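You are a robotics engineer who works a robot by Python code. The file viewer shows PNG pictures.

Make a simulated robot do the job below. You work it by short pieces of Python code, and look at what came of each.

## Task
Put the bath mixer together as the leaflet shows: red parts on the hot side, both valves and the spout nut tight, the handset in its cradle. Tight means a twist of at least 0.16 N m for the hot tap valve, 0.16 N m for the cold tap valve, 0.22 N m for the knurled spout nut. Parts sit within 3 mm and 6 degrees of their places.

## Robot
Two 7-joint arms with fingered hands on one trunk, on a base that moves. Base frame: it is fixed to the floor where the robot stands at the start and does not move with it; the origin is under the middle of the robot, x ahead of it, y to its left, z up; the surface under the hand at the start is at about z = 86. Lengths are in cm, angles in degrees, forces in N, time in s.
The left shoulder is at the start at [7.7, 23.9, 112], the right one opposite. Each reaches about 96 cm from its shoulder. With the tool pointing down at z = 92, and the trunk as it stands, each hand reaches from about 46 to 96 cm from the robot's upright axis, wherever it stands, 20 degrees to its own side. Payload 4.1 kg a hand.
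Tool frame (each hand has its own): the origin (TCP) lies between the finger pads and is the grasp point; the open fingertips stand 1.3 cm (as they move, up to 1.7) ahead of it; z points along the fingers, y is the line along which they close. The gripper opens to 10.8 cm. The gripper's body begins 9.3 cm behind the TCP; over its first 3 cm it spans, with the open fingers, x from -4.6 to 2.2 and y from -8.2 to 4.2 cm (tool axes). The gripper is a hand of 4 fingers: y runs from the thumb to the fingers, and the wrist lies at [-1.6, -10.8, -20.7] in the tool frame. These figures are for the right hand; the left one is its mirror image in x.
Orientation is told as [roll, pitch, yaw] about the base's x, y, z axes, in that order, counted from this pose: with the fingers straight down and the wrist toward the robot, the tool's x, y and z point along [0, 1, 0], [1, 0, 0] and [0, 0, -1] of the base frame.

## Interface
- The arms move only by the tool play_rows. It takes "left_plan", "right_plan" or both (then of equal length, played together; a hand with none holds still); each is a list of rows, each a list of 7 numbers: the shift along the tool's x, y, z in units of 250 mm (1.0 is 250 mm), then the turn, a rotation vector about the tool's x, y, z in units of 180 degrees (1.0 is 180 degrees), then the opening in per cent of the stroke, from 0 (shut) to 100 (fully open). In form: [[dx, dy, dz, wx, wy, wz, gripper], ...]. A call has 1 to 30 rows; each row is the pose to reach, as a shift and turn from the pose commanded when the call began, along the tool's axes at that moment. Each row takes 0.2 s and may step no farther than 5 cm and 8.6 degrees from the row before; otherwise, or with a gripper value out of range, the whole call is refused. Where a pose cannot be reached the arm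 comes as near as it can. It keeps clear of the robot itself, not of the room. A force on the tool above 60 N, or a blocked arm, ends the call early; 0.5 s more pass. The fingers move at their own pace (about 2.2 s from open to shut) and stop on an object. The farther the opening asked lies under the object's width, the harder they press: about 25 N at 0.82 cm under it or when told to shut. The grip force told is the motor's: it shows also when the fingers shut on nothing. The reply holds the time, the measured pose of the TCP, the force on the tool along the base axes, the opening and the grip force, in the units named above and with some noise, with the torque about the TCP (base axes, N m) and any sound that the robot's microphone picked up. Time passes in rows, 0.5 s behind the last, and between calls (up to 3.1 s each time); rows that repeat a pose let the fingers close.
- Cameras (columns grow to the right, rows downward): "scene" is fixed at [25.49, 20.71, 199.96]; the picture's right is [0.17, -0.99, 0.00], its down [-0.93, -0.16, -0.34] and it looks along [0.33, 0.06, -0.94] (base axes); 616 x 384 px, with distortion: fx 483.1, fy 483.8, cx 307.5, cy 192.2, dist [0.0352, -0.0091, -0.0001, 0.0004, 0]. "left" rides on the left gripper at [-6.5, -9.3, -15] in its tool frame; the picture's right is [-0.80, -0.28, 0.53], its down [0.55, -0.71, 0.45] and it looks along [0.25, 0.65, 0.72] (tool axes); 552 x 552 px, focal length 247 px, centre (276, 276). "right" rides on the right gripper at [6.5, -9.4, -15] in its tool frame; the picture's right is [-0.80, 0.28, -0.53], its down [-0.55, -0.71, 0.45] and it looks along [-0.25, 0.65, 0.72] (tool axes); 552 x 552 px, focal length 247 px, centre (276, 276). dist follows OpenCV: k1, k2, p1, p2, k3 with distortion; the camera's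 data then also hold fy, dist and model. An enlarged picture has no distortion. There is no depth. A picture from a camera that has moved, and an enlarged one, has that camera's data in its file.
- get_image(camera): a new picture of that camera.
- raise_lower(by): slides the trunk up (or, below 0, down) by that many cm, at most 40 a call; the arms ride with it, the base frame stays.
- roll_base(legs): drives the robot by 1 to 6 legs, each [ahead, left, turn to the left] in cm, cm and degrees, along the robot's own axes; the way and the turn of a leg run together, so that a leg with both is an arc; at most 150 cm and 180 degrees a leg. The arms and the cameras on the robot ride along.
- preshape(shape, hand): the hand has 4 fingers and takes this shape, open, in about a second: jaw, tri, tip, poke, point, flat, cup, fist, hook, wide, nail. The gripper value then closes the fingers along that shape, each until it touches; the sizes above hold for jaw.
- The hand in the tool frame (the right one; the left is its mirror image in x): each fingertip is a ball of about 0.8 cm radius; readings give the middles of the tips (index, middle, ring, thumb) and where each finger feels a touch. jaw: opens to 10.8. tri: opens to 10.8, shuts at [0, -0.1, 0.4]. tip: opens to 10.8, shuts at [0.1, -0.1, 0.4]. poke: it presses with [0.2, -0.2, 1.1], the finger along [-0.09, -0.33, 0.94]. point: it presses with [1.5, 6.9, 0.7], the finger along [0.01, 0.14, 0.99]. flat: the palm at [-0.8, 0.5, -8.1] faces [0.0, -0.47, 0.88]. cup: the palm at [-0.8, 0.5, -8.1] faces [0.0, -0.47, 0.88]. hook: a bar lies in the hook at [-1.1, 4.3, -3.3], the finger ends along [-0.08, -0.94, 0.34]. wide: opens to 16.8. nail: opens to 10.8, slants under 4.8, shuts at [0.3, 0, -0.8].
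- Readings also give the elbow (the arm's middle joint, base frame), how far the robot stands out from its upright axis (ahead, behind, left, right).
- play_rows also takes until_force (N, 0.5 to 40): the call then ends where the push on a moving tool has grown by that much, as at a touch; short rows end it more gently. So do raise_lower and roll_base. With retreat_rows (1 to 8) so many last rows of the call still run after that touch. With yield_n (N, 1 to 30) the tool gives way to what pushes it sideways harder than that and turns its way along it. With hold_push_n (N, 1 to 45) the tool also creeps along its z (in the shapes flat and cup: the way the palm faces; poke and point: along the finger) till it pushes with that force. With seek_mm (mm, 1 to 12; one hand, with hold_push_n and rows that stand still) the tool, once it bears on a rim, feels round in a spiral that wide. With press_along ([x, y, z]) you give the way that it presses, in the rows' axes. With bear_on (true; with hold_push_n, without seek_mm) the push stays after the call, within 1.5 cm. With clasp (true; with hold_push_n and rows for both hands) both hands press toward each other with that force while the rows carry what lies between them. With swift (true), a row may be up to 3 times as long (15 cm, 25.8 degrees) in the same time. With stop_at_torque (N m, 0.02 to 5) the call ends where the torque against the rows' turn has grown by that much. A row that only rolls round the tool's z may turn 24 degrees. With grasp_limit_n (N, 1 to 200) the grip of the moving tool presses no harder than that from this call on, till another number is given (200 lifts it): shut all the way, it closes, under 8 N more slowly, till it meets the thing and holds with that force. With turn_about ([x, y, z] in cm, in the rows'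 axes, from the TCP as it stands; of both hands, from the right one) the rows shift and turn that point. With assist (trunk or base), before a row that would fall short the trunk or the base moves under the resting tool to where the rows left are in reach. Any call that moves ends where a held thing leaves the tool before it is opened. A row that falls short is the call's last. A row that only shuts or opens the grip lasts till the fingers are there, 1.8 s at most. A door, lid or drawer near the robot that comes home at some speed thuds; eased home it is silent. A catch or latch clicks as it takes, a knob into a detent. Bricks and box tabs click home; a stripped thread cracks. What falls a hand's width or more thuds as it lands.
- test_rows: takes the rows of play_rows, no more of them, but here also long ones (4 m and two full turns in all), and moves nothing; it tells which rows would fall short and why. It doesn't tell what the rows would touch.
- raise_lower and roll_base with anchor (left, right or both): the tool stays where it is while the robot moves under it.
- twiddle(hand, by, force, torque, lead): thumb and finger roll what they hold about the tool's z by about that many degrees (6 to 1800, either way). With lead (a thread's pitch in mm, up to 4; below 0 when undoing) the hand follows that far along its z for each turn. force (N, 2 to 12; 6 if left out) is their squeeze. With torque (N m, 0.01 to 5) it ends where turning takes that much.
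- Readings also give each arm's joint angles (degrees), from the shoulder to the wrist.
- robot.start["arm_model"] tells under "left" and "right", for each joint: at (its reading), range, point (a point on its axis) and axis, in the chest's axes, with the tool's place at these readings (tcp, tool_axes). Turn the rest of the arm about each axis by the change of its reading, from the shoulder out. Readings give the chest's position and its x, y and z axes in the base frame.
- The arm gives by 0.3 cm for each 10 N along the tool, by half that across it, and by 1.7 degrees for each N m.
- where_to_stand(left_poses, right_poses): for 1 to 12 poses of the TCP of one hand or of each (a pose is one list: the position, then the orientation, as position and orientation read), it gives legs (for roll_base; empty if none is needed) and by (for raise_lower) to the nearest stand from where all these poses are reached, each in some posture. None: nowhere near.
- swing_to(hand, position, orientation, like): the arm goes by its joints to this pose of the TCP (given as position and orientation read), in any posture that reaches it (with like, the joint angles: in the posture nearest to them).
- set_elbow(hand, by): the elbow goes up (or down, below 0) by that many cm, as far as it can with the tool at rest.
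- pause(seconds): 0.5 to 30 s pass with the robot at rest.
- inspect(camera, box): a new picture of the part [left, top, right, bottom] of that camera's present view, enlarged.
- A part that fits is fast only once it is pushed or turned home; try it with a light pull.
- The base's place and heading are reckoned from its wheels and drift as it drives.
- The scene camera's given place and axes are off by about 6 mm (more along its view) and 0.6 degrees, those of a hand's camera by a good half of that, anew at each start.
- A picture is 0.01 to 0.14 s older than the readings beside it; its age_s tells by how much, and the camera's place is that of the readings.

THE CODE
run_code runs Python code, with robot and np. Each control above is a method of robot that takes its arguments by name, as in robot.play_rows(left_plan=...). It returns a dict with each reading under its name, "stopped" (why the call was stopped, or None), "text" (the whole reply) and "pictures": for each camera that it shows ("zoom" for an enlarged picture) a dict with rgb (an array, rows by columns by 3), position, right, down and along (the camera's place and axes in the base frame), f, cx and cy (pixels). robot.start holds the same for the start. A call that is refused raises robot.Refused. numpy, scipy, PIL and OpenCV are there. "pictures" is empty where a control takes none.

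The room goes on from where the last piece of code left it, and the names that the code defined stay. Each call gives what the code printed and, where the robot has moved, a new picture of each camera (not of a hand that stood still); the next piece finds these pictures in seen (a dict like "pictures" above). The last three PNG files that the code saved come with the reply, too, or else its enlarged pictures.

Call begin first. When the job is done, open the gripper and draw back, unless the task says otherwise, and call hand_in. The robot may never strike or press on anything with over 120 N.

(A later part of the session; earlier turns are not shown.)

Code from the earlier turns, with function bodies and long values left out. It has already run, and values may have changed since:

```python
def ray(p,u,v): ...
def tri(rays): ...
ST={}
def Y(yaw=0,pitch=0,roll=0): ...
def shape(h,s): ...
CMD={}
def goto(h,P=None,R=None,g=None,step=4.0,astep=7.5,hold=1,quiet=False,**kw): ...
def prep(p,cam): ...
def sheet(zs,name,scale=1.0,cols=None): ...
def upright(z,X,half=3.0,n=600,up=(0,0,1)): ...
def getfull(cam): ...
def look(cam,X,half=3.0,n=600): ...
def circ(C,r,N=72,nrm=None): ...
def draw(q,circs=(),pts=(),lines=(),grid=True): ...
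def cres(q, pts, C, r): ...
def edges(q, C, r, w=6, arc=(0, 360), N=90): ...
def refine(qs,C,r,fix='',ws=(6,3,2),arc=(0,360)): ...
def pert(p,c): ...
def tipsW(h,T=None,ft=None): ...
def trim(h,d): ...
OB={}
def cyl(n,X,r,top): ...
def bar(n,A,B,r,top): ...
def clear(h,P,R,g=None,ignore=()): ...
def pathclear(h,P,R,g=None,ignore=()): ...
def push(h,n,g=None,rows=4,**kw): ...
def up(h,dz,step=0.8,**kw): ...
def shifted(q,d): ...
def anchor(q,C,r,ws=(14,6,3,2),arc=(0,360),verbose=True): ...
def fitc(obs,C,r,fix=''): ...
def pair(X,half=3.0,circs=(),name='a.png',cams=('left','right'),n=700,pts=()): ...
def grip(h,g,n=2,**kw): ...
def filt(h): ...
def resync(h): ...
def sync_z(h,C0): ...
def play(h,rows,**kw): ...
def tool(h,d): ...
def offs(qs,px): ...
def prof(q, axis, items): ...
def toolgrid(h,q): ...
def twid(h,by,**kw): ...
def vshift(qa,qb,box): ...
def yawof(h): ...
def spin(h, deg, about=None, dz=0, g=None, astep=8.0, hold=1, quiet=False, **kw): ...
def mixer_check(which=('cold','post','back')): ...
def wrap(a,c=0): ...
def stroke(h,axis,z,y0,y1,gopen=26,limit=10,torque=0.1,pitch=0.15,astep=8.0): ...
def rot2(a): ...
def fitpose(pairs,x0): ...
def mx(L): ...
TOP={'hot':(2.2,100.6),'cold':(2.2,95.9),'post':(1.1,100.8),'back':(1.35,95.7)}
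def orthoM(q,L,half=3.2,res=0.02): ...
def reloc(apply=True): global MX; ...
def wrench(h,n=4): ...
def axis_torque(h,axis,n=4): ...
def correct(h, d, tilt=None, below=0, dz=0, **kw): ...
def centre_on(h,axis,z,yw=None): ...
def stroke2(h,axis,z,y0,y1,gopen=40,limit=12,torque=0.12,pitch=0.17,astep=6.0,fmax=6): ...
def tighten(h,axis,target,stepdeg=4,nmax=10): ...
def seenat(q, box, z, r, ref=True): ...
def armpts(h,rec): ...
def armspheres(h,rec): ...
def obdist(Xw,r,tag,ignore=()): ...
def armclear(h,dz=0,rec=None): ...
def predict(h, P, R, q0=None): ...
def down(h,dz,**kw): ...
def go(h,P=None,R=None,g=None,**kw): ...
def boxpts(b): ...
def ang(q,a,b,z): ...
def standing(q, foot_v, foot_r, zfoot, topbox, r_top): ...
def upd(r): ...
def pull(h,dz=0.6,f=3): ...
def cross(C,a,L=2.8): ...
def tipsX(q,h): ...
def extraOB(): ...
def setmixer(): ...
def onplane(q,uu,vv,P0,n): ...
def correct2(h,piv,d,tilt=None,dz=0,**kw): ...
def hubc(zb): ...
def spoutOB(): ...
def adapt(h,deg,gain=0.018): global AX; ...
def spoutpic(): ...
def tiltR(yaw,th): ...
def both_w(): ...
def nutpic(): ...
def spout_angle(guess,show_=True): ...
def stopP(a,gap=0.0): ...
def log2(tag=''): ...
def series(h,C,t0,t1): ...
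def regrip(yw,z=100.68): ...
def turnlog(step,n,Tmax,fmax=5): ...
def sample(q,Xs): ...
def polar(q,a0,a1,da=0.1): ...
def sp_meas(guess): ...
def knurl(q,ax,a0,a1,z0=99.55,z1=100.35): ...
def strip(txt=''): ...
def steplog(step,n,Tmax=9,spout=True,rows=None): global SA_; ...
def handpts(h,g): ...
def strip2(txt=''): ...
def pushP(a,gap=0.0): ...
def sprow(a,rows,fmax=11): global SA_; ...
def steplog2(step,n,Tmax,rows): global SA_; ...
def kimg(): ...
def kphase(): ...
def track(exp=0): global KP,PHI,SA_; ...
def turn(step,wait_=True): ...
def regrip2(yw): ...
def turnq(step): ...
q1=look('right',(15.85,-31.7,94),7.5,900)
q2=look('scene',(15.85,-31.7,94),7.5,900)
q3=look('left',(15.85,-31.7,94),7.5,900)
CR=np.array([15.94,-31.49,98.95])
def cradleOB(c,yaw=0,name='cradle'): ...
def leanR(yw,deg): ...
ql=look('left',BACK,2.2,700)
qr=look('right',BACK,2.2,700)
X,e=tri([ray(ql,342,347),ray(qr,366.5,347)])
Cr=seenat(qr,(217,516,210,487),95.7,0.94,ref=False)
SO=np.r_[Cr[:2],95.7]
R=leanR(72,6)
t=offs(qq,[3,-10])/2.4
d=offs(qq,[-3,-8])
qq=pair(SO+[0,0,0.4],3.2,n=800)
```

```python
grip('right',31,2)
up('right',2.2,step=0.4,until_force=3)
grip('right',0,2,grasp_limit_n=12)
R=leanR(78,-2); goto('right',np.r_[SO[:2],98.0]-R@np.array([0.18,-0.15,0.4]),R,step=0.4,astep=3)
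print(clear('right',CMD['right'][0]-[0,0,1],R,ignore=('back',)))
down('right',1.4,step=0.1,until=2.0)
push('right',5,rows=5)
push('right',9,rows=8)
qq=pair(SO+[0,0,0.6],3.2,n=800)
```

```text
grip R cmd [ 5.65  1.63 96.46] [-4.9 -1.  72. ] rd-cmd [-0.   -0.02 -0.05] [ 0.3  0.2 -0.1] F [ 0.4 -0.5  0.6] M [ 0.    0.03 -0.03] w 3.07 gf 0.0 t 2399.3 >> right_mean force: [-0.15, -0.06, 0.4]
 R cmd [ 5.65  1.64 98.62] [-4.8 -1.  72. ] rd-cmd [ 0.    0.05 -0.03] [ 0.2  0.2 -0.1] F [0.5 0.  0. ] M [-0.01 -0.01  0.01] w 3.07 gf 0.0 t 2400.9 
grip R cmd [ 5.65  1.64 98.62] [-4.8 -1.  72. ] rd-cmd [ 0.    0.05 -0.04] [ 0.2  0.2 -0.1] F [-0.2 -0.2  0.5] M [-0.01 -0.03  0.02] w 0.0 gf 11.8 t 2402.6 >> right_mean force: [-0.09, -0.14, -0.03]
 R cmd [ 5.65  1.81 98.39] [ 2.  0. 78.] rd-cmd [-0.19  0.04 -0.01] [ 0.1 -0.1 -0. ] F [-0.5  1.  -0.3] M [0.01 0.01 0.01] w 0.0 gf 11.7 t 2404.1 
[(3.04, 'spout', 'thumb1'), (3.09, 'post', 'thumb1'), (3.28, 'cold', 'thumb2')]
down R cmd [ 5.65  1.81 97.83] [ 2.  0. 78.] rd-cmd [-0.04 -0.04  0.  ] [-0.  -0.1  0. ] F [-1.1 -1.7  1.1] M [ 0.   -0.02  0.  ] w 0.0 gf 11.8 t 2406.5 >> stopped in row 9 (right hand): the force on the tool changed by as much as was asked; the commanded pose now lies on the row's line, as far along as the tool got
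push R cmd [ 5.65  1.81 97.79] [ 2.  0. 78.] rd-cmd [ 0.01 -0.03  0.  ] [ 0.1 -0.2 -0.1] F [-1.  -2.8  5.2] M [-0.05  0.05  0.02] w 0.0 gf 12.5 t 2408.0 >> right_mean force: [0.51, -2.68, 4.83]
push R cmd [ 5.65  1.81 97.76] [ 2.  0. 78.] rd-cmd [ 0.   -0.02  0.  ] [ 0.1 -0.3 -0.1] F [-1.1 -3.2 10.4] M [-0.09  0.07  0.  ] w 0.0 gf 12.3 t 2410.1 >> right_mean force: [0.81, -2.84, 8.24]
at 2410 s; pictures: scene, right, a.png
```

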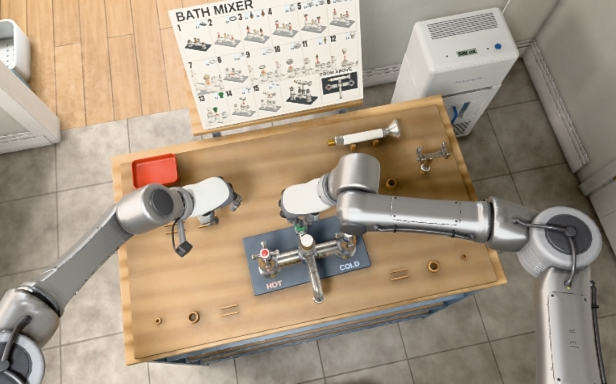

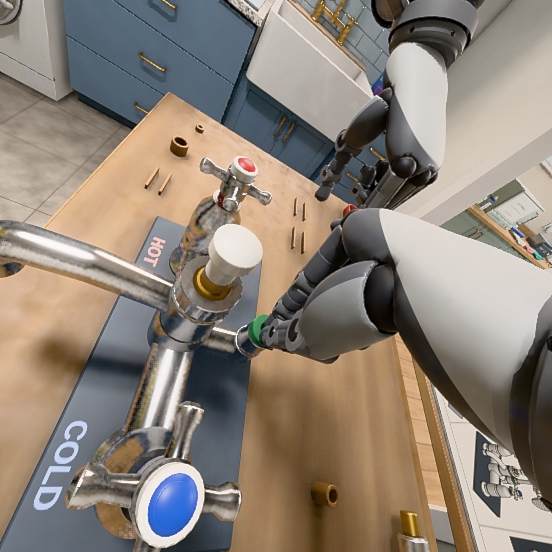

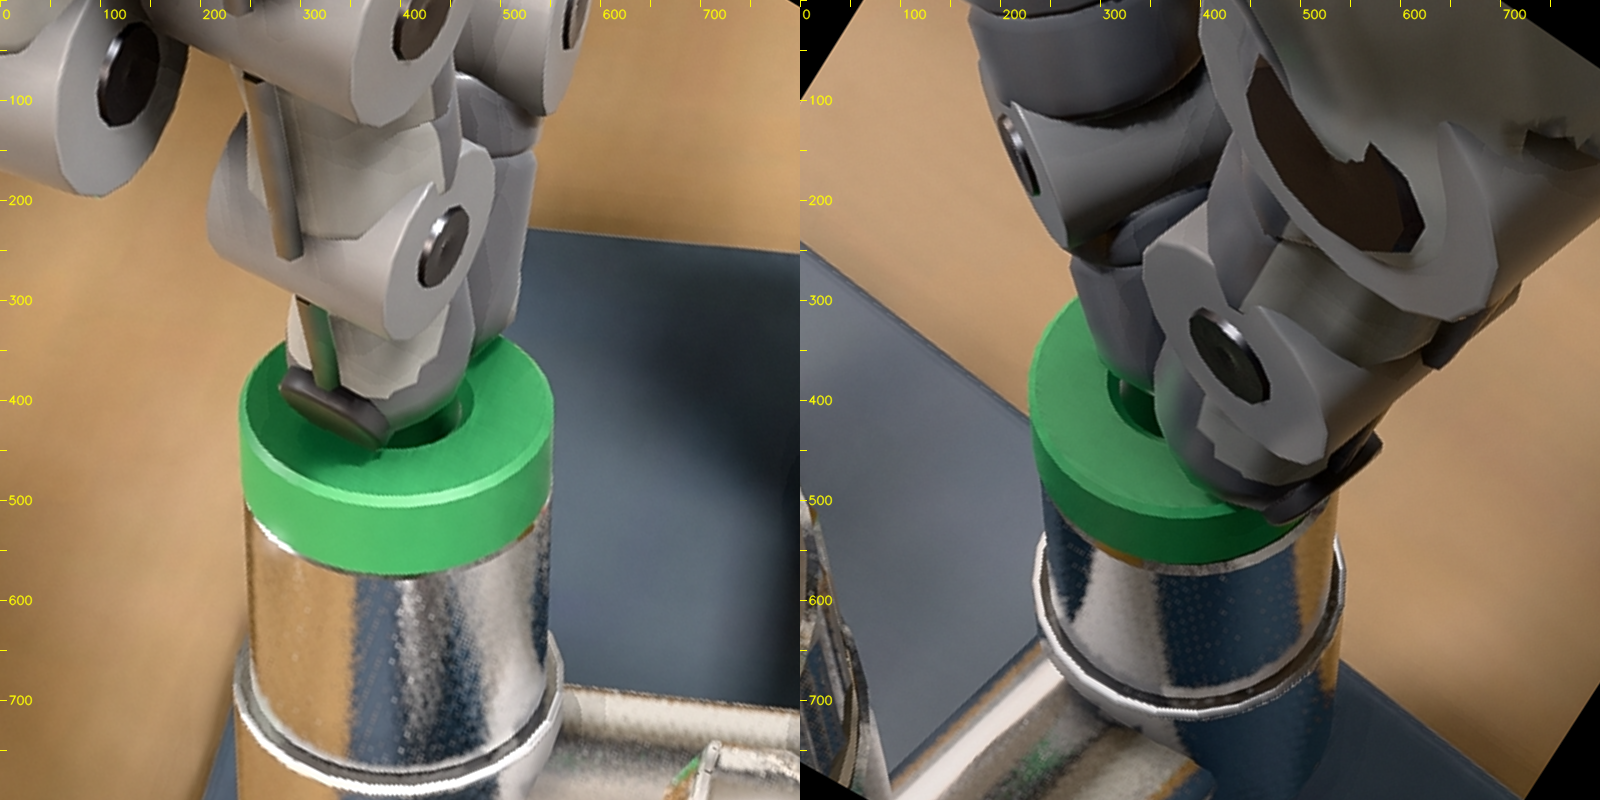

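```python
up('right',1.0,step=0.2)
up('right',4,step=0.8)
resync('right')
go('right',(11,-2,106),Y(65))
qq=pair(SO+[0,0,0.6],2.4,n=800)
reloc()
```

```text
R cmd [ 5.65  1.81 98.76] [ 2.  0. 78.] rd-cmd [-0.07 -0.09 -0.39] [ 0.1 -0.2 -0. ] F [-0.6  0.  -1.1] M [ 0.    0.03 -0.03] w 0.0 gf 12.0 t 2412.6 
 R cmd [  5.65   1.81 102.49] [ 2. -0. 78.] rd-cmd [-0.02 -0.02 -0.18] [ 0.2 -0.1 -0. ] F [-0.1  0.6  0.1] M [-0.   -0.01 -0.04] w 0.0 gf 11.9 t 2414.2 
 R cmd [ 11.    -2.02 105.98] [ 0. -0. 65.] rd-cmd [ 0.   -0.02 -0.01] [ 0.5  0.4 -0.2] F [-0.3 -0.1 -0.4] M [0.02 0.   0.01] w 0.0 gf 12.2 t 2415.4 
  mark H moved [0.001, 0.002] 1.0
  mark C moved [0.002, 0.002] 1.0
  mixer [-0.457, 1.495, 3.113]
at 2417 s; pictures: scene, right, a.png
```

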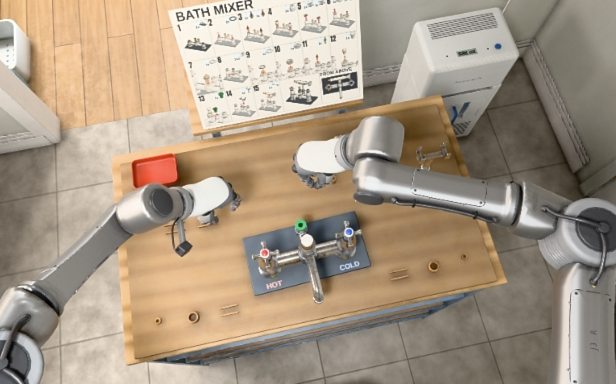

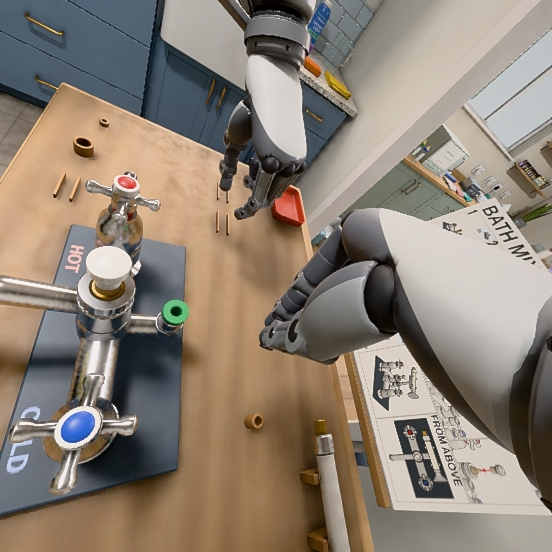

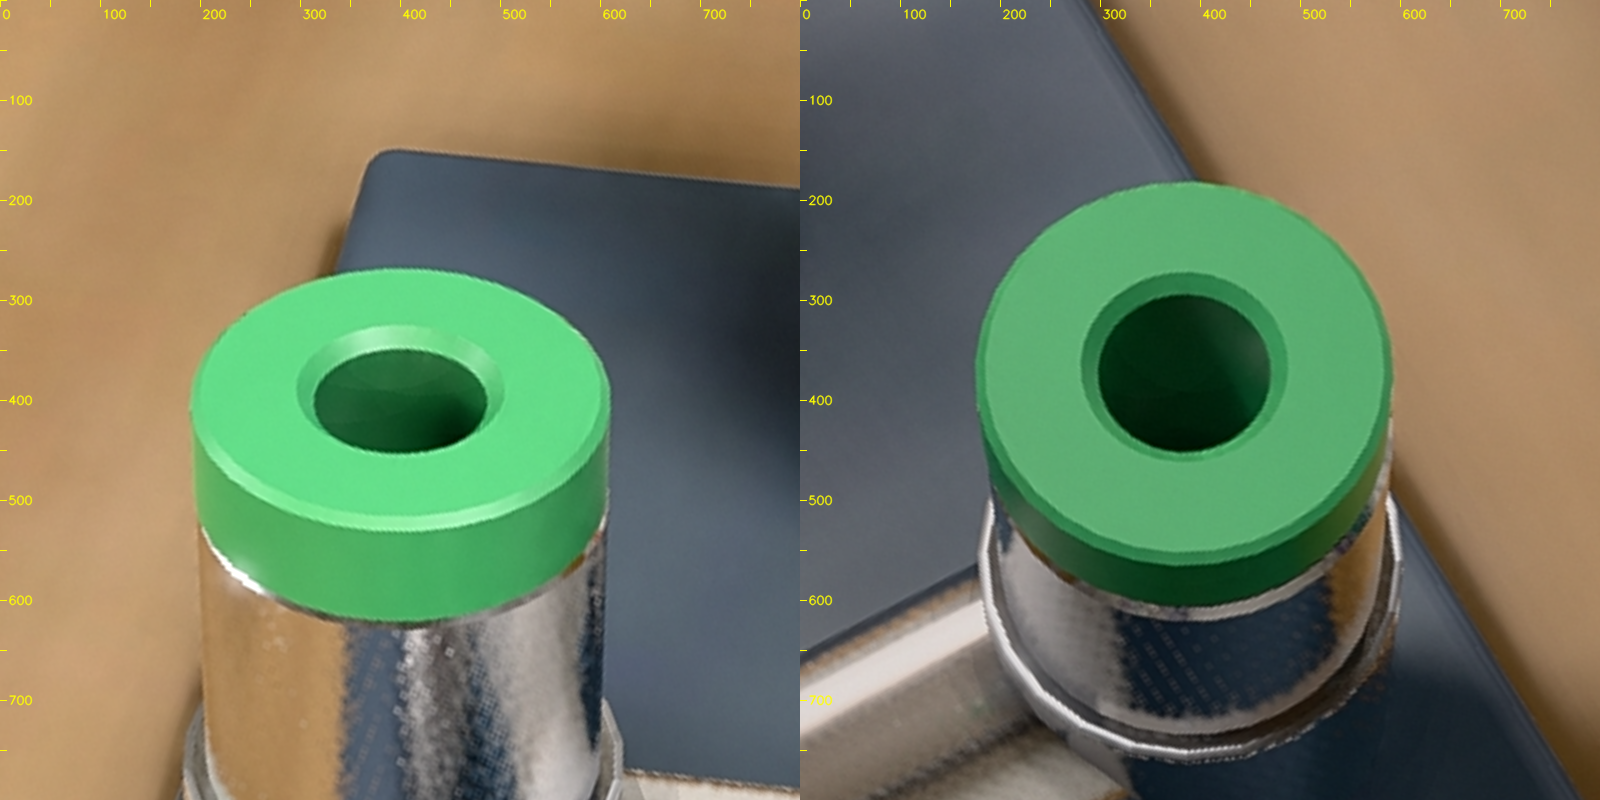

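```python
Cg,rg,eg=refine([qq[1]],np.r_[SO[:2],96.42],0.62,fix='z',ws=(14,6,3)); print(Cg,rg,eg)
grip('right',4,2); print(ST['right_fingertips'])
R=Y(78)
go('right',np.r_[SO[:2],103]-R@np.array([0.08,-0.05,0]),R)
go('right',np.r_[SO[:2],98.5]-R@np.array([0.08,-0.05,0]),R,step=0.8,ignore=('back',))
down('right',1.2,step=0.1,until=2.0)
push('right',9,rows=6)
push('right',17,rows=8)
qq=pair(SO+[0,0,0.6],3.2,n=800)
up('right',1.2,step=0.2); resync('right'); up('right',5,step=0.8)
```

```text
[ 5.43  1.81 96.42] 0.562041860669518 0.006929826564665368
grip R cmd [ 11.    -2.02 105.98] [ 0. -0. 65.] rd-cmd [-0.04 -0.01 -0.02] [ 0.4  0.3 -0.1] F [-0.2  0.4 -0.3] M [ 0.02 -0.02  0.  ] w 0.0 gf 0.0 t 2424.9 >> right_mean force: [0.1, 0.11, 0.13]
[[0.15, 0.66, 0.55], [-0.93, -0.31, -5.15], [-2.66, -0.64, -6.05], [0.06, -1.02, 0.28]]
 R cmd [  5.53   1.7  103.  ] [ 0. -0. 78.] rd-cmd [ 0.01 -0.06  0.01] [ 0.1  0.2 -0.1] F [ 0.4 -0.1  0. ] M [ 0.02  0.   -0.01] w 0.0 gf 0.1 t 2426.3 
 R cmd [ 5.52  1.76 98.51] [ 0. -0. 78.] rd-cmd [0.01 0.08 0.01] [ 0.1  0.2 -0.1] F [ 0.3  0.1 -0.3] M [-0.01  0.01  0.04] w 0.0 gf 0.1 t 2428.6 
down R cmd [ 5.52  1.76 97.81] [ 0. -0. 78.] rd-cmd [ 0.03 -0.09  0.  ] [ 0.2  0.3 -0.1] F [-0.6 -0.7  0.5] M [ 0.   -0.02  0.02] w 0.86 gf 0.1 t 2430.9 >> stopped in row 9 (right hand): the force on the tool changed by as much as was asked; the commanded pose now lies on the row's line, as far along as the tool got
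push R cmd [ 5.52  1.76 97.68] [ 0. -0. 78.] rd-cmd [-0.11  0.09  0.  ] [ 0.4 -0.1 -0.1] F [-0.2  1.1  9.2] M [ 0.03 -0.    0.  ] w 0.49 gf 0.0 t 2432.3 >> right_mean force: [-0.2, 0.4, 7.35] | right_touch: [[0.1, 0.97, 1.06], -, -, [-0.04, -1.12, 1.06]]
push R cmd [ 5.52  1.76 97.67] [ 0. -0. 78.] rd-cmd [0.02 0.14 0.  ] [ 0.4 -0.2 -0.2] F [-1.7 -0.2 17.6] M [0.04 0.04 0.01] w 0.26 gf 0.1 t 2434.4 >> right_mean force: [-1.01, -0.14, 15.81] | right_touch: [[0.12, 0.89, 1.11], -, -, [-0.05, -1.18, 1.12]]
 R cmd [ 5.52  1.76 98.87] [ 0. -0. 78.] rd-cmd [-0.1 -0.  -0.9] [-0.  -0.  -0.1] F [0.1 0.3 0.9] M [-0.01 -0.02 -0.01] w 0.59 gf 0.0 t 2436.4 
 R cmd [  5.45   1.77 102.98] [ 0.   0.  77.9] rd-cmd [0.03 0.01 0.  ] [0. 0. 0.] F [ 1.  -0.3 -0.2] M [-0.01 -0.01  0.01] w 0.49 gf 0.0 t 2438.2
at 2438 s; pictures: scene, right, a.png
```

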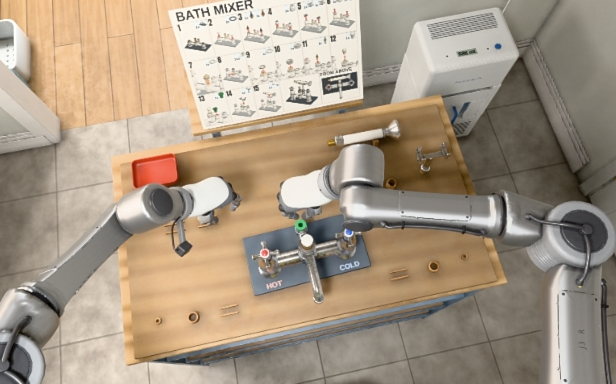

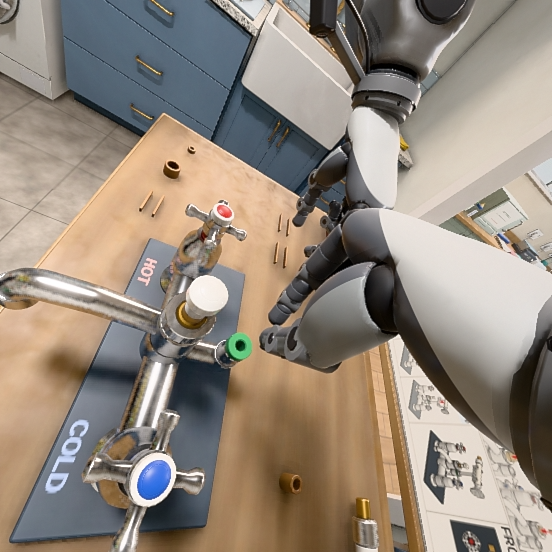

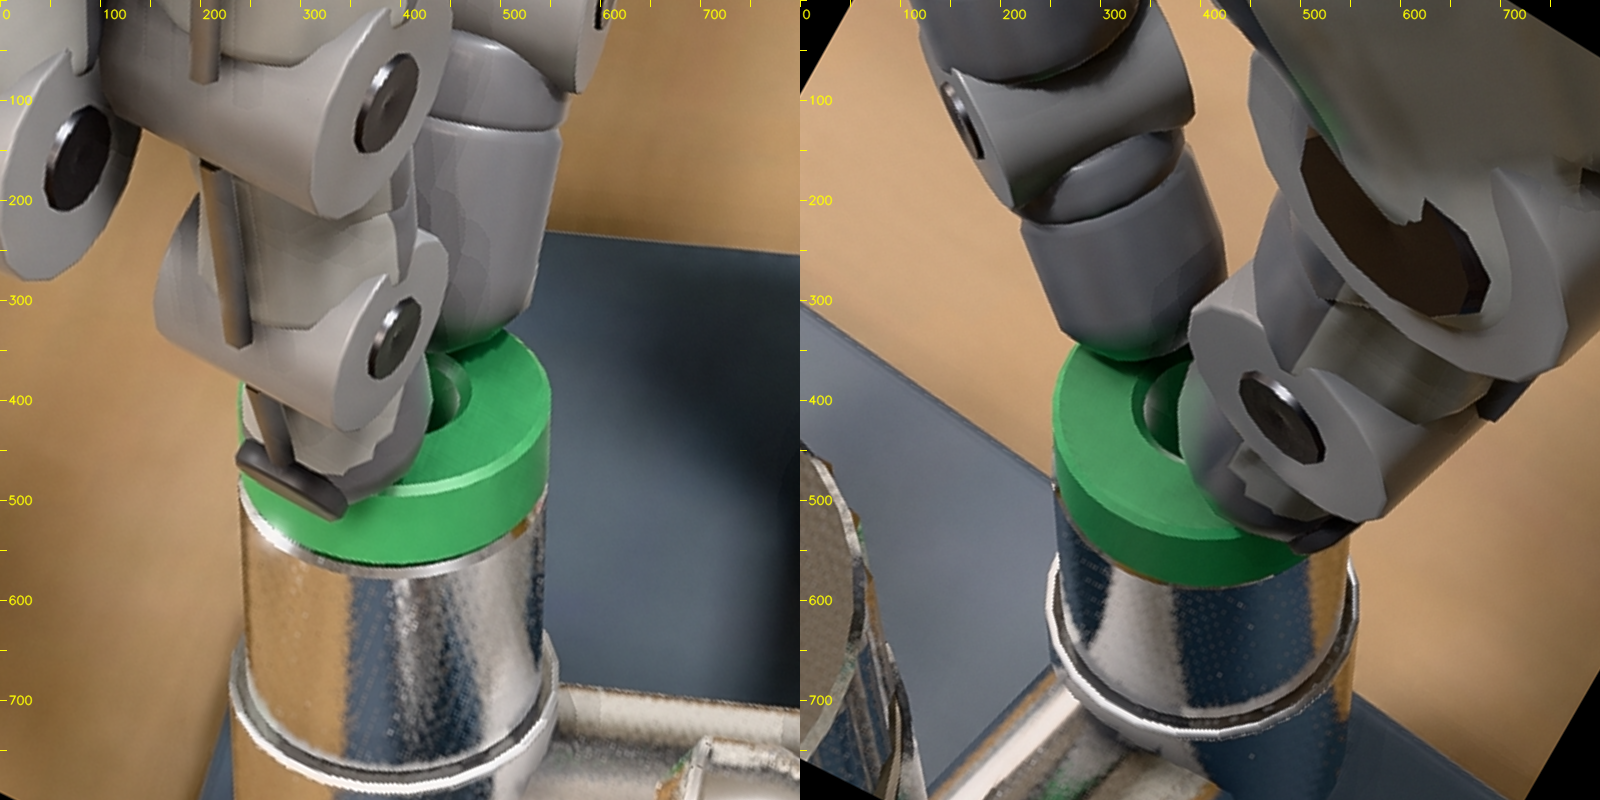

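```python
TOP['back']=(1.35,96.45); setmixer(); spoutOB()
for nm,(a_,b_,c_) in {'end far top':((203,410),(349,424),(256,490)),'end near top':((218,466),(413,433),(297,535)),'forkL near bottom':((240,519),(488,430),(347,567)),'forkL far floor':((186,340),(277,386),(212,433))}.items():
    print(nm,*tri([ray(q1,*a_),ray(q3,*b_),ray(q2,*c_)]))
go('right',(11,-2,109),Y(60))
go('right',(14,-25,109),Y(15))
shape('right','tri'); grip('right',28,1)
print(ST['right_fingertips'])
go('right',(15.95,-31.5,103),Y(0.4))
go('left',(14,10,106),Y(-60))
print(ST['left_joint angles'])
print(clear('right',(15.95,-31.5,96.9),Y(0.4),g=26), armclear('right',-6.1))
```

```text
end far top [ 16.37 -27.95  96.55] [0.04111983372078267, 0.049463808297320055, 0.02099399002690285]
end near top [ 15.35 -27.94  96.56] [0.06785120284519139, 0.036506167547407035, 0.03147910616465244]
forkL near bottom [ 14.28 -28.07  96.75] [0.11223635850704156, 0.0989852858386144, 0.023528022408061292]
forkL far floor [ 17.45 -27.97  96.99] [0.023792627912522662, 0.010464551288667029, 0.01553309307615973]
 R cmd [ 11.03  -2.   108.96] [ 0. -0. 60.] rd-cmd [ 0.05  0.01 -0.08] [ 0.2  0.3 -0.3] F [-0.3  0.2  0. ] M [-0.01  0.    0.01] w 0.49 gf 0.0 t 2439.2 
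 R cmd [ 14.01 -25.02 109.02] [ 0. -0. 15.] rd-cmd [ 0.04 -0.07  0.06] [ 0.1 -0.1 -0.2] F [ 0.3 -0.3  0.4] M [ 0.04 -0.01 -0.01] w 0.49 gf 0.1 t 2441.1 
grip R cmd [ 14.01 -25.02 109.02] [ 0. -0. 15.] rd-cmd [ 0.02 -0.01 -0.07] [0.1 0.  0. ] F [0.1 0.7 1.2] M [0.01 0.04 0.02] w 2.69 gf 0.0 t 2444.6 >> right_mean force: [-0.05, -0.09, -0.18]
[[0.97, 2.18, 0.58], [-0.97, 2.31, 0.34], [-2.75, -0.78, -6.01], [-0.08, -2.31, 0.31]]
 R cmd [ 15.93 -31.49 102.99] [0.  0.  0.4] rd-cmd [-0.09  0.03 -0.05] [0.2 0.  0.2] F [-0.  -0.3 -0.8] M [ 0.02 -0.03  0.02] w 2.71 gf 0.1 t 2445.8 
 L cmd [ 14.01  10.   106.  ] [  0.  -0. -60.] rd-cmd [0.09 0.02 0.02] [-0.4 -0.3 -0.2] F [ 0.5 -0.2 -0.3] M [-0.01  0.03 -0.03] w 3.21 gf 0.0 t 2447.1 
[103.8, 49.1, -121.0, 74.8, -21.6, 32.4, 125.2]
[(0.6, 'cradle', 'fing'), (7.61, 'handset', 'index1'), (9.82, 'green', 'thumb')] [(16.82, 'cradle', 'forearm'), (18.67, 'cold', 'disc')]
at 2447 s; pictures: scene, right, left
```

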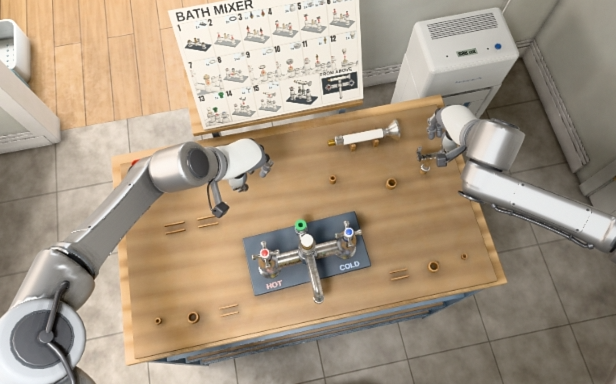

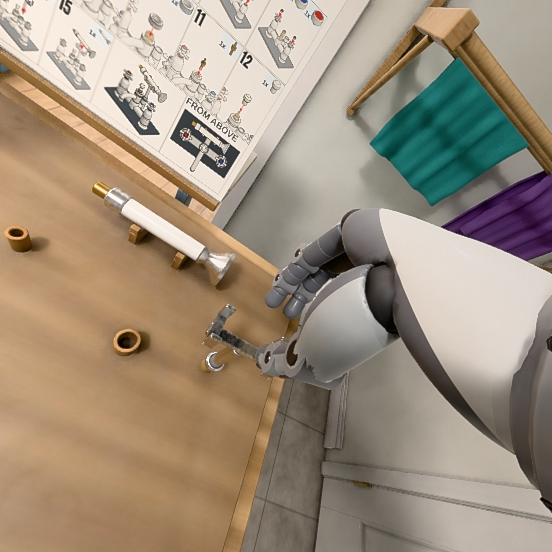

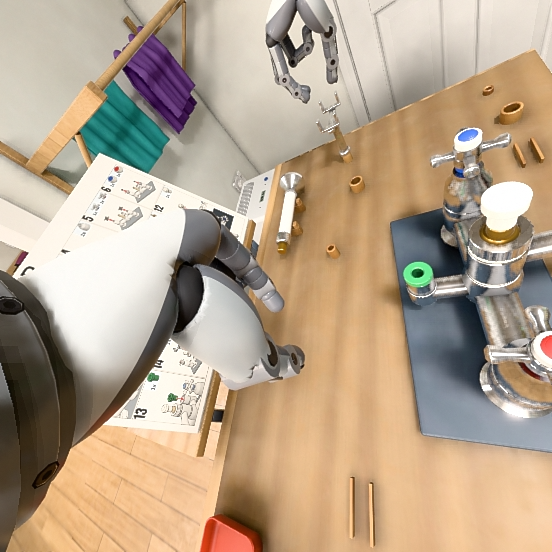

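```python
go('left',(10,16,114),Y(-50))
for i in range(2):
    r=upd(robot.set_elbow(hand='left',by=-25)); print(ST['left_joint angles'],ST['left_elbow'])
resync('left')
go('left',(18,-4,110),Y(-62)); go('left',(19,-9,103),Y(-65))
print(armclear('left'),ST['left_joint angles'])
go('right',(15.95,-31.5,100),Y(0.4),step=1.0)
qq=pair((15.94,-31.49,97.2),5,n=800)
```

```text
L cmd [  9.98  15.99 113.98] [ -0.  -0. -50.] rd-cmd [-0.2 -0.1 -0.1] [-0.3 -0.2 -0.3] F [0.4 0.2 0.6] M [0.02 0.02 0.  ] w 3.21 gf 0.1 t 2448.5 
[67.4, 50.9, -35.4, 80.4, -95.3, 78.7, 167.0] [17.33, 60.89, 120.18]
[58.0, 20.8, 10.6, 83.4, -135.4, 111.6, 152.1] [24.63, 49.19, 108.46]
 L cmd [ 18.06  -3.97 109.9 ] [  0.   0. -62.] rd-cmd [ 0.06  0.03 -0.09] [ 0.1 -0.   0.1] F [ 0.2  0.5 -0.9] M [ 0.02 -0.03  0.03] w 3.21 gf 0.1 t 2454.3 
 L cmd [ 19.09  -8.99 102.95] [  0.  -0. -65.] rd-cmd [ 0.17  0.02 -0.11] [-0.  -0.1  0.3] F [-0.4  0.1 -0.2] M [-0.03  0.01 -0.04] w 3.21 gf 0.1 t 2456.1 
[(7.35, 'hot', 'elbow'), (10.27, 'dpin', 'elbow')] [75.0, 5.3, -10.0, 34.1, -130.6, 76.0, 136.0]
 R cmd [ 15.94 -31.51 100.01] [ 0.  -0.   0.4] rd-cmd [-0.03 -0.05  0.03] [ 0.1  0.  -0.1] F [ 0.7 -0.2 -0.1] M [-0.03  0.02 -0.03] w 2.71 gf 0.1 t 2457.6
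at 2458 s; pictures: scene, right, left, a.png
```

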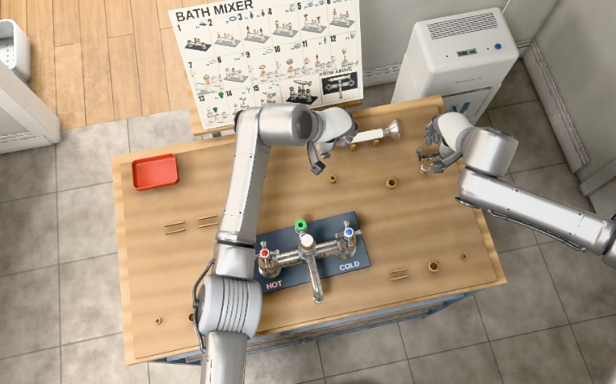

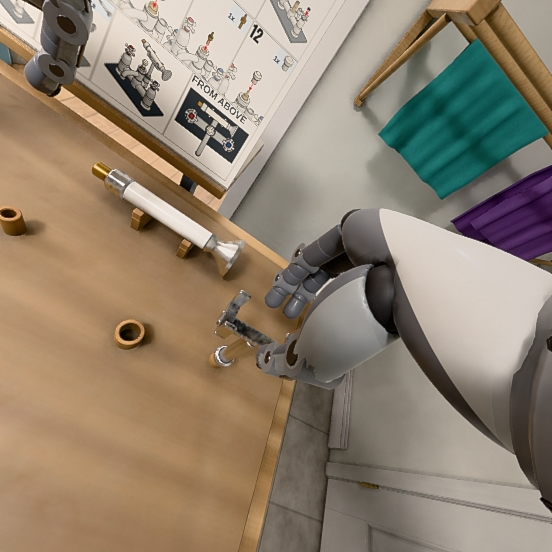

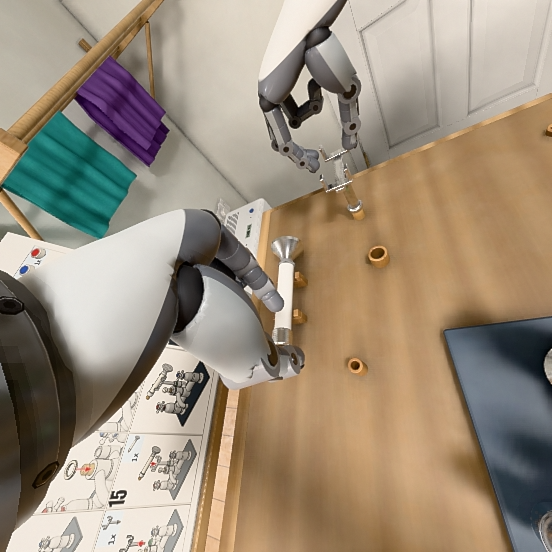

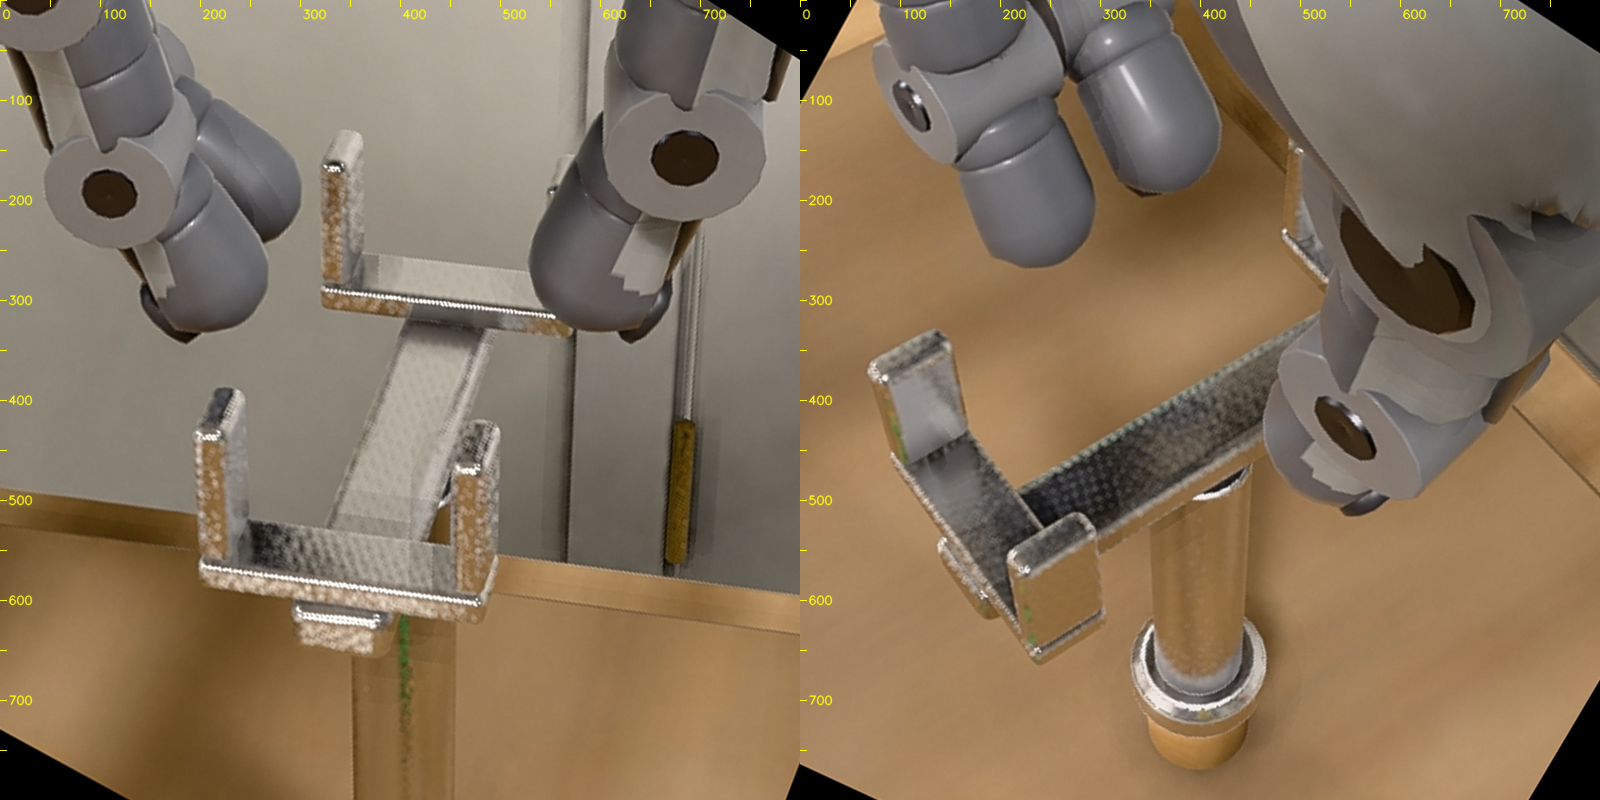

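```python
r=upd(robot.set_elbow(hand='left',by=9)); resync('left'); print(armclear('left'),ST['left_joint angles'],ST['left_elbow'])
grip('right',22,1)
down('right',100-96.76,step=0.25,until=2.0)
print(ST['right_fingertips'])
qq=pair((15.94,-31.49,96.6),4.2,n=800)
```

```text
[(16.85, 'hot', 'elbow'), (18.25, 'dpin', 'forearm')] [89.8, 18.5, -89.4, 33.8, -51.0, 51.5, 135.6] [32.89, 40.94, 125.91]
grip R cmd [ 15.94 -31.51 100.01] [ 0.  -0.   0.4] rd-cmd [-0.03 -0.03  0.03] [ 0.1  0.  -0.1] F [-0.3  0.6  0.6] M [0.01 0.01 0.  ] w 2.21 gf 0.1 t 2460.3 >> right_mean force: [-0.22, 0.0, -0.14]
down R cmd [ 15.96 -31.5   96.77] [ 0.  -0.   0.4] rd-cmd [0.07 0.05 0.02] [ 0.1  0.  -0.1] F [ 0.3 -0.2 -0.5] M [ 0.03  0.01 -0.03] w 2.2 gf 0.0 t 2463.4 >> right_mean force: [-0.02, 0.06, -0.59]
[[0.93, 1.91, 0.52], [-1.05, 1.94, 0.39], [-2.69, -0.64, -5.97], [-0.06, -2.11, 0.35]]
at 2463 s; pictures: scene, right, a.png
```

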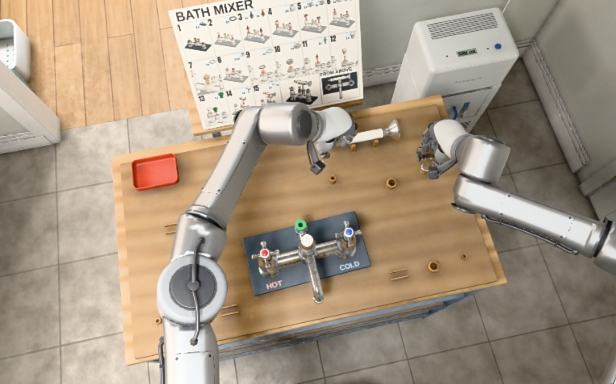

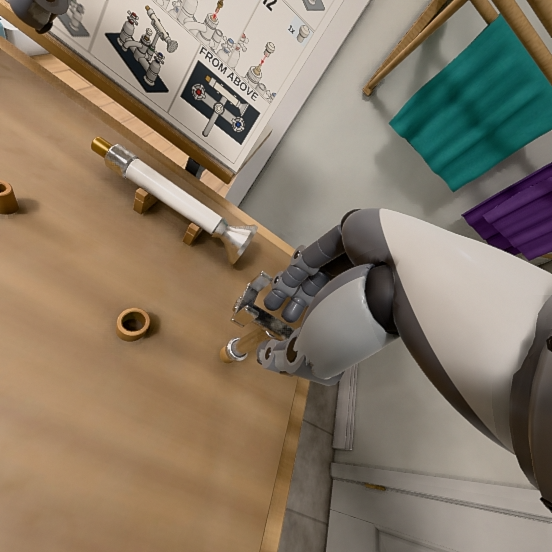

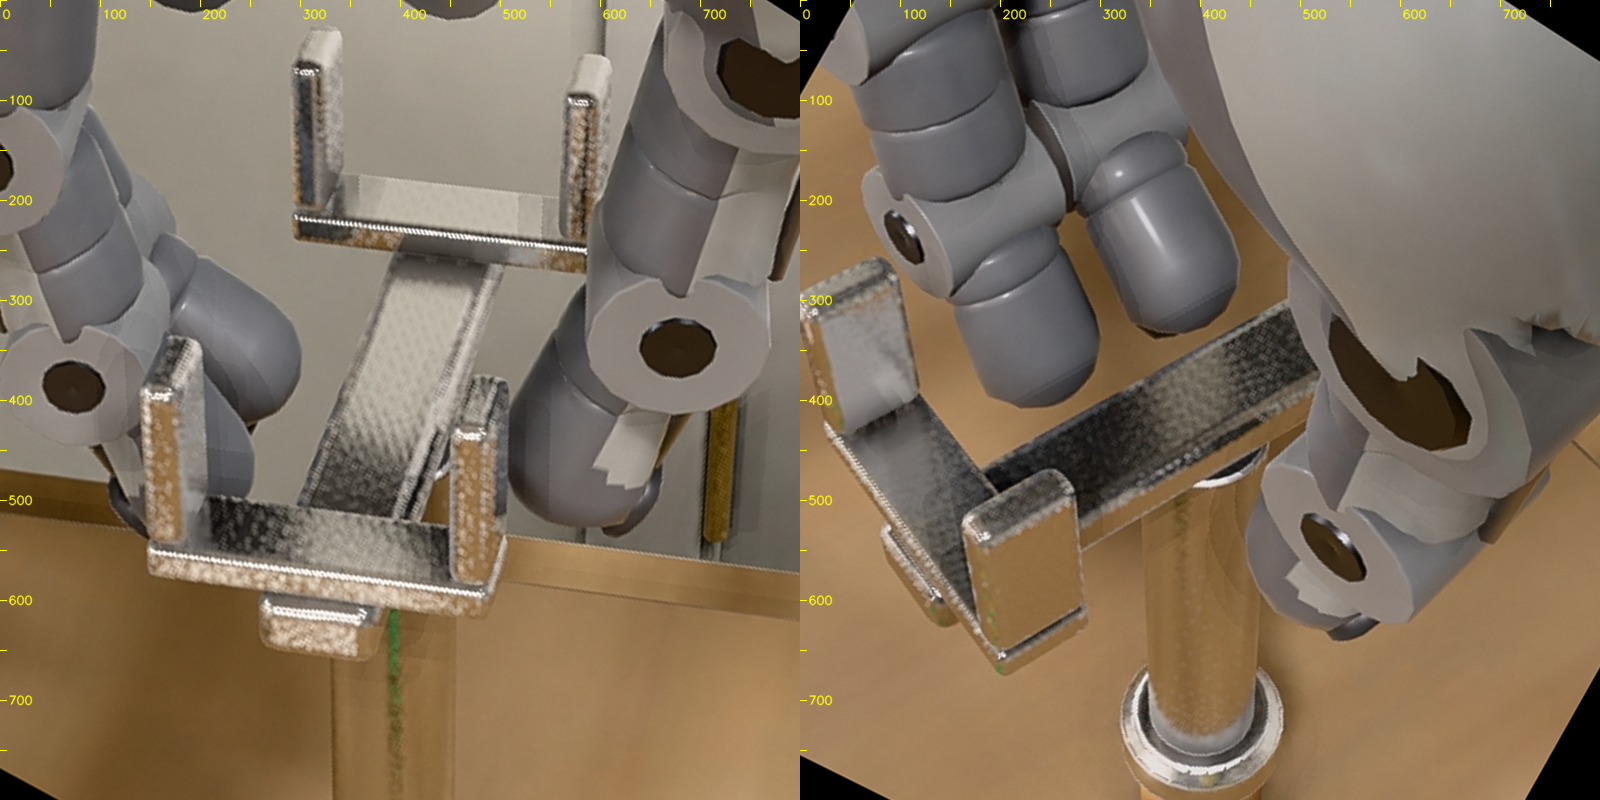

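```python
for nm,(a_,b_) in {'thumb':((585,452),(530,546)),'index':((178,466),(228,337)),'middle':((228,353),(368,263)),'bar end far top':((265,606),(85,533)),'bar end near top':((360,618),(137,597)),'prong A':((170,368),(48,288)),'prong B':((480,405),(218,505))}.items():
    print(nm,*tri([ray(qq[0],*a_),ray(qq[1],*b_)]))
```

```text
thumb [ 13.99 -31.76  96.03] [0.0072160899140536255, 0.007216089914053322]
index [ 18.16 -30.69  95.96] [0.01423290761594013, 0.014232907615933996]
middle [ 18.09 -32.55  96.12] [0.007504962842514547, 0.0075049628425085365]
bar end far top [ 16.48 -28.01  96.48] [0.03987764764083496, 0.039877647640842576]
bar end near top [ 15.54 -28.07  96.45] [0.037711535445858715, 0.037711535445863587]
prong A [ 17.52 -28.56  98.82] [0.009238427545129067, 0.00923842754513026]
prong B [ 14.5  -28.58  98.84] [0.024290221108917293, 0.024290221108914156]
at 2463 s; pictures: none, as the robot has not moved
```

```python
correct('right',np.array([0.03,-0.08,0]),dz=0.12)
grip('right',0,3,grasp_limit_n=6)
grip('right',0,2,grasp_limit_n=14)
print(wrench('right',3))
pull('right',0.8,4)
qq=pair((15.94,-31.49,94),7,n=800)
```

```text
R cmd [ 15.93 -31.42  96.89] [ 0.  -0.   0.4] rd-cmd [ 0.03 -0.12 -0.1 ] [ 0.1  0.  -0.1] F [-0.3  0.3 -0.7] M [-0.01  0.01 -0.01] w 2.2 gf 0.0 t 2464.1 >> right_mean force: [0.02, -0.35, -0.07]
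grip R cmd [ 15.93 -31.42  96.89] [ 0.  -0.   0.4] rd-cmd [ 0.01 -0.13 -0.09] [ 0.1  0.  -0.1] F [-0.6  0.1  1.6] M [-0.01  0.03  0.  ] w 0.56 gf 6.2 t 2465.6 >> right_mean force: [-0.06, 0.03, 0.36] | right_touch: [[0.94, 0.48, 0.51], [-0.9, 0.59, 0.53], -, [0.0, -0.76, 0.52]]
grip R cmd [ 15.93 -31.42  96.89] [ 0.  -0.   0.4] rd-cmd [ 0.03 -0.11 -0.08] [ 0.2  0.  -0.1] F [-0.1 -0.3  0.5] M [ 0.04 -0.01 -0.02] w 0.47 gf 14.4 t 2466.5 >> right_mean force: [0.09, 0.02, 0.43] | right_touch: [[0.91, 0.47, 0.51], [-0.98, 0.65, 0.43], -, [0.03, -0.72, 0.5]]
(array([-0.22,  0.14,  0.52]), array([0.02, 0.01, 0.02]))
pull R cmd [ 15.93 -31.42  97.69] [ 0.  -0.   0.4] rd-cmd [-0.02 -0.02 -0.04] [ 0.1  0.  -0.1] F [ 0.7  0.2 -0.8] M [0.02 0.02 0.  ] w 0.43 gf 14.0 t 2470.5 >> right_mean force: [-0.49, -0.16, -0.92] | right_touch: [[1.04, 0.58, 0.52], [-0.97, 0.59, 0.43], -, [-0.02, -0.72, 0.5]]
at 2471 s; pictures: scene, right, a.png
```

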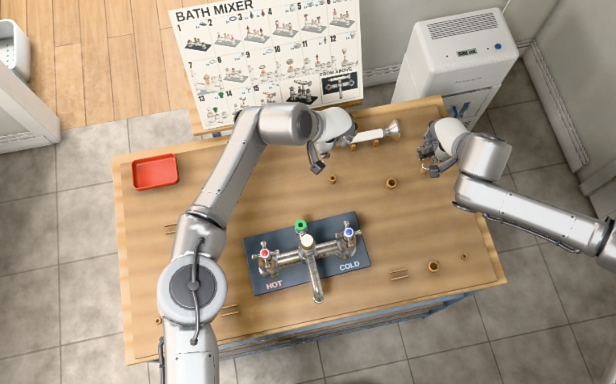

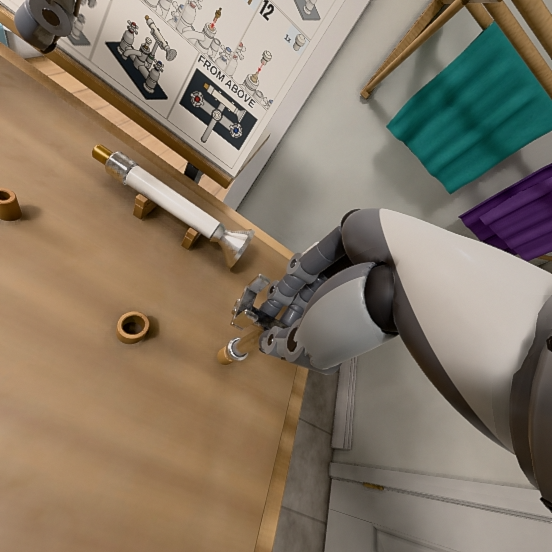

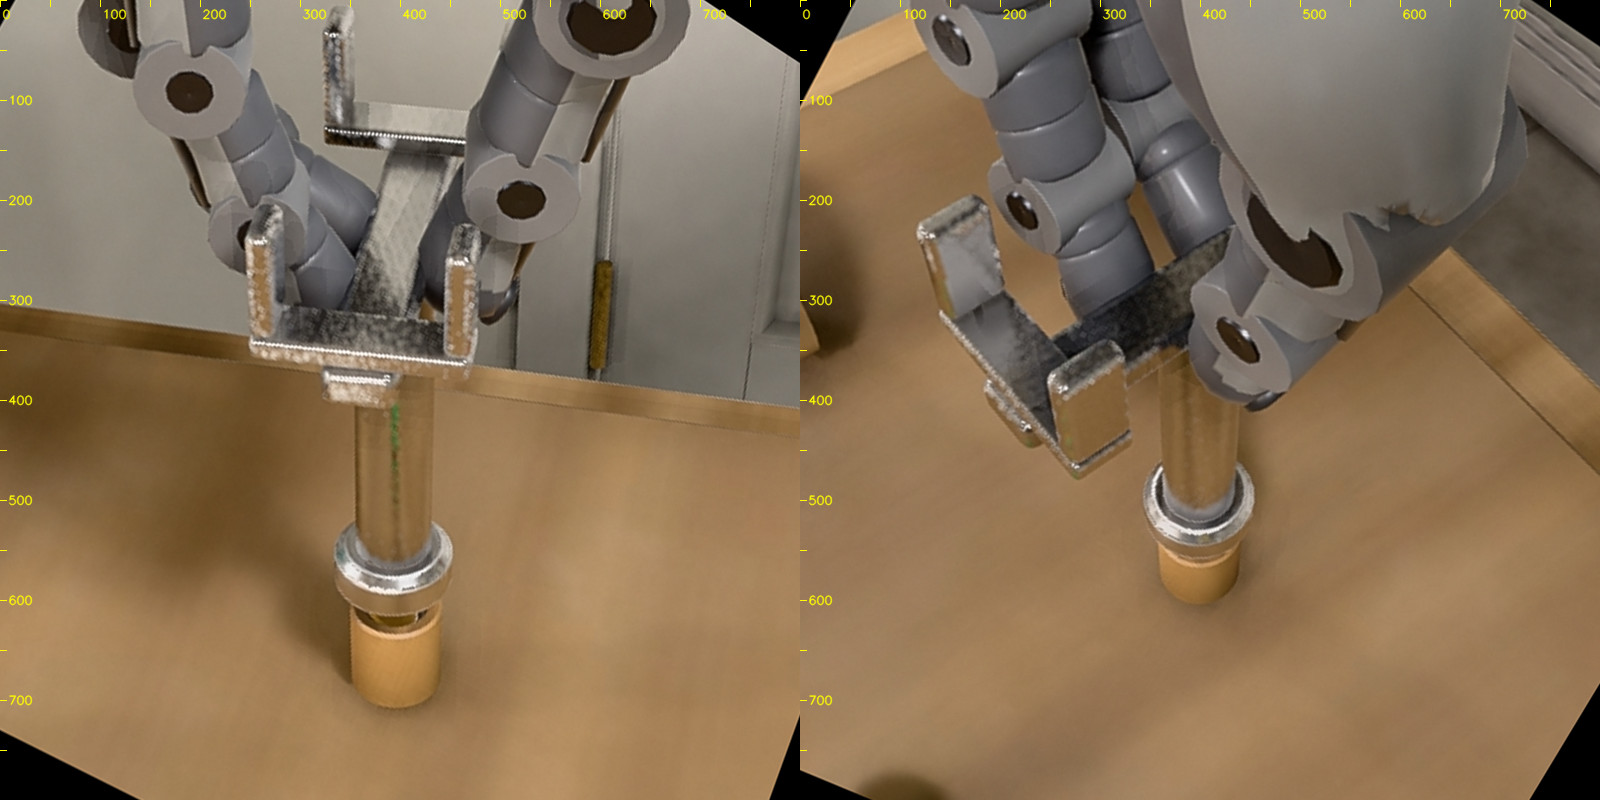

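```python
up('right',3.0,step=0.4,until_force=4)
OB['cradle']=[(CR[:2].copy(),0.95,89.1)]
qq=pair((15.94,-31.49,92),3.5,n=800)
```

```text
R cmd [ 15.93 -31.42 100.7 ] [ 0.  -0.   0.4] rd-cmd [0.03 0.01 0.03] [ 0.1  0.  -0.1] F [-0.1 -0.4 -0.4] M [ 0.01 -0.04  0.  ] w 0.4 gf 14.3 t 2472.8 >> right_touch: [[0.99, 0.5, 0.52], [-0.95, 0.59, 0.34], -, [-0.05, -0.73, 0.53]]
at 2473 s; pictures: scene, right, a.png
```

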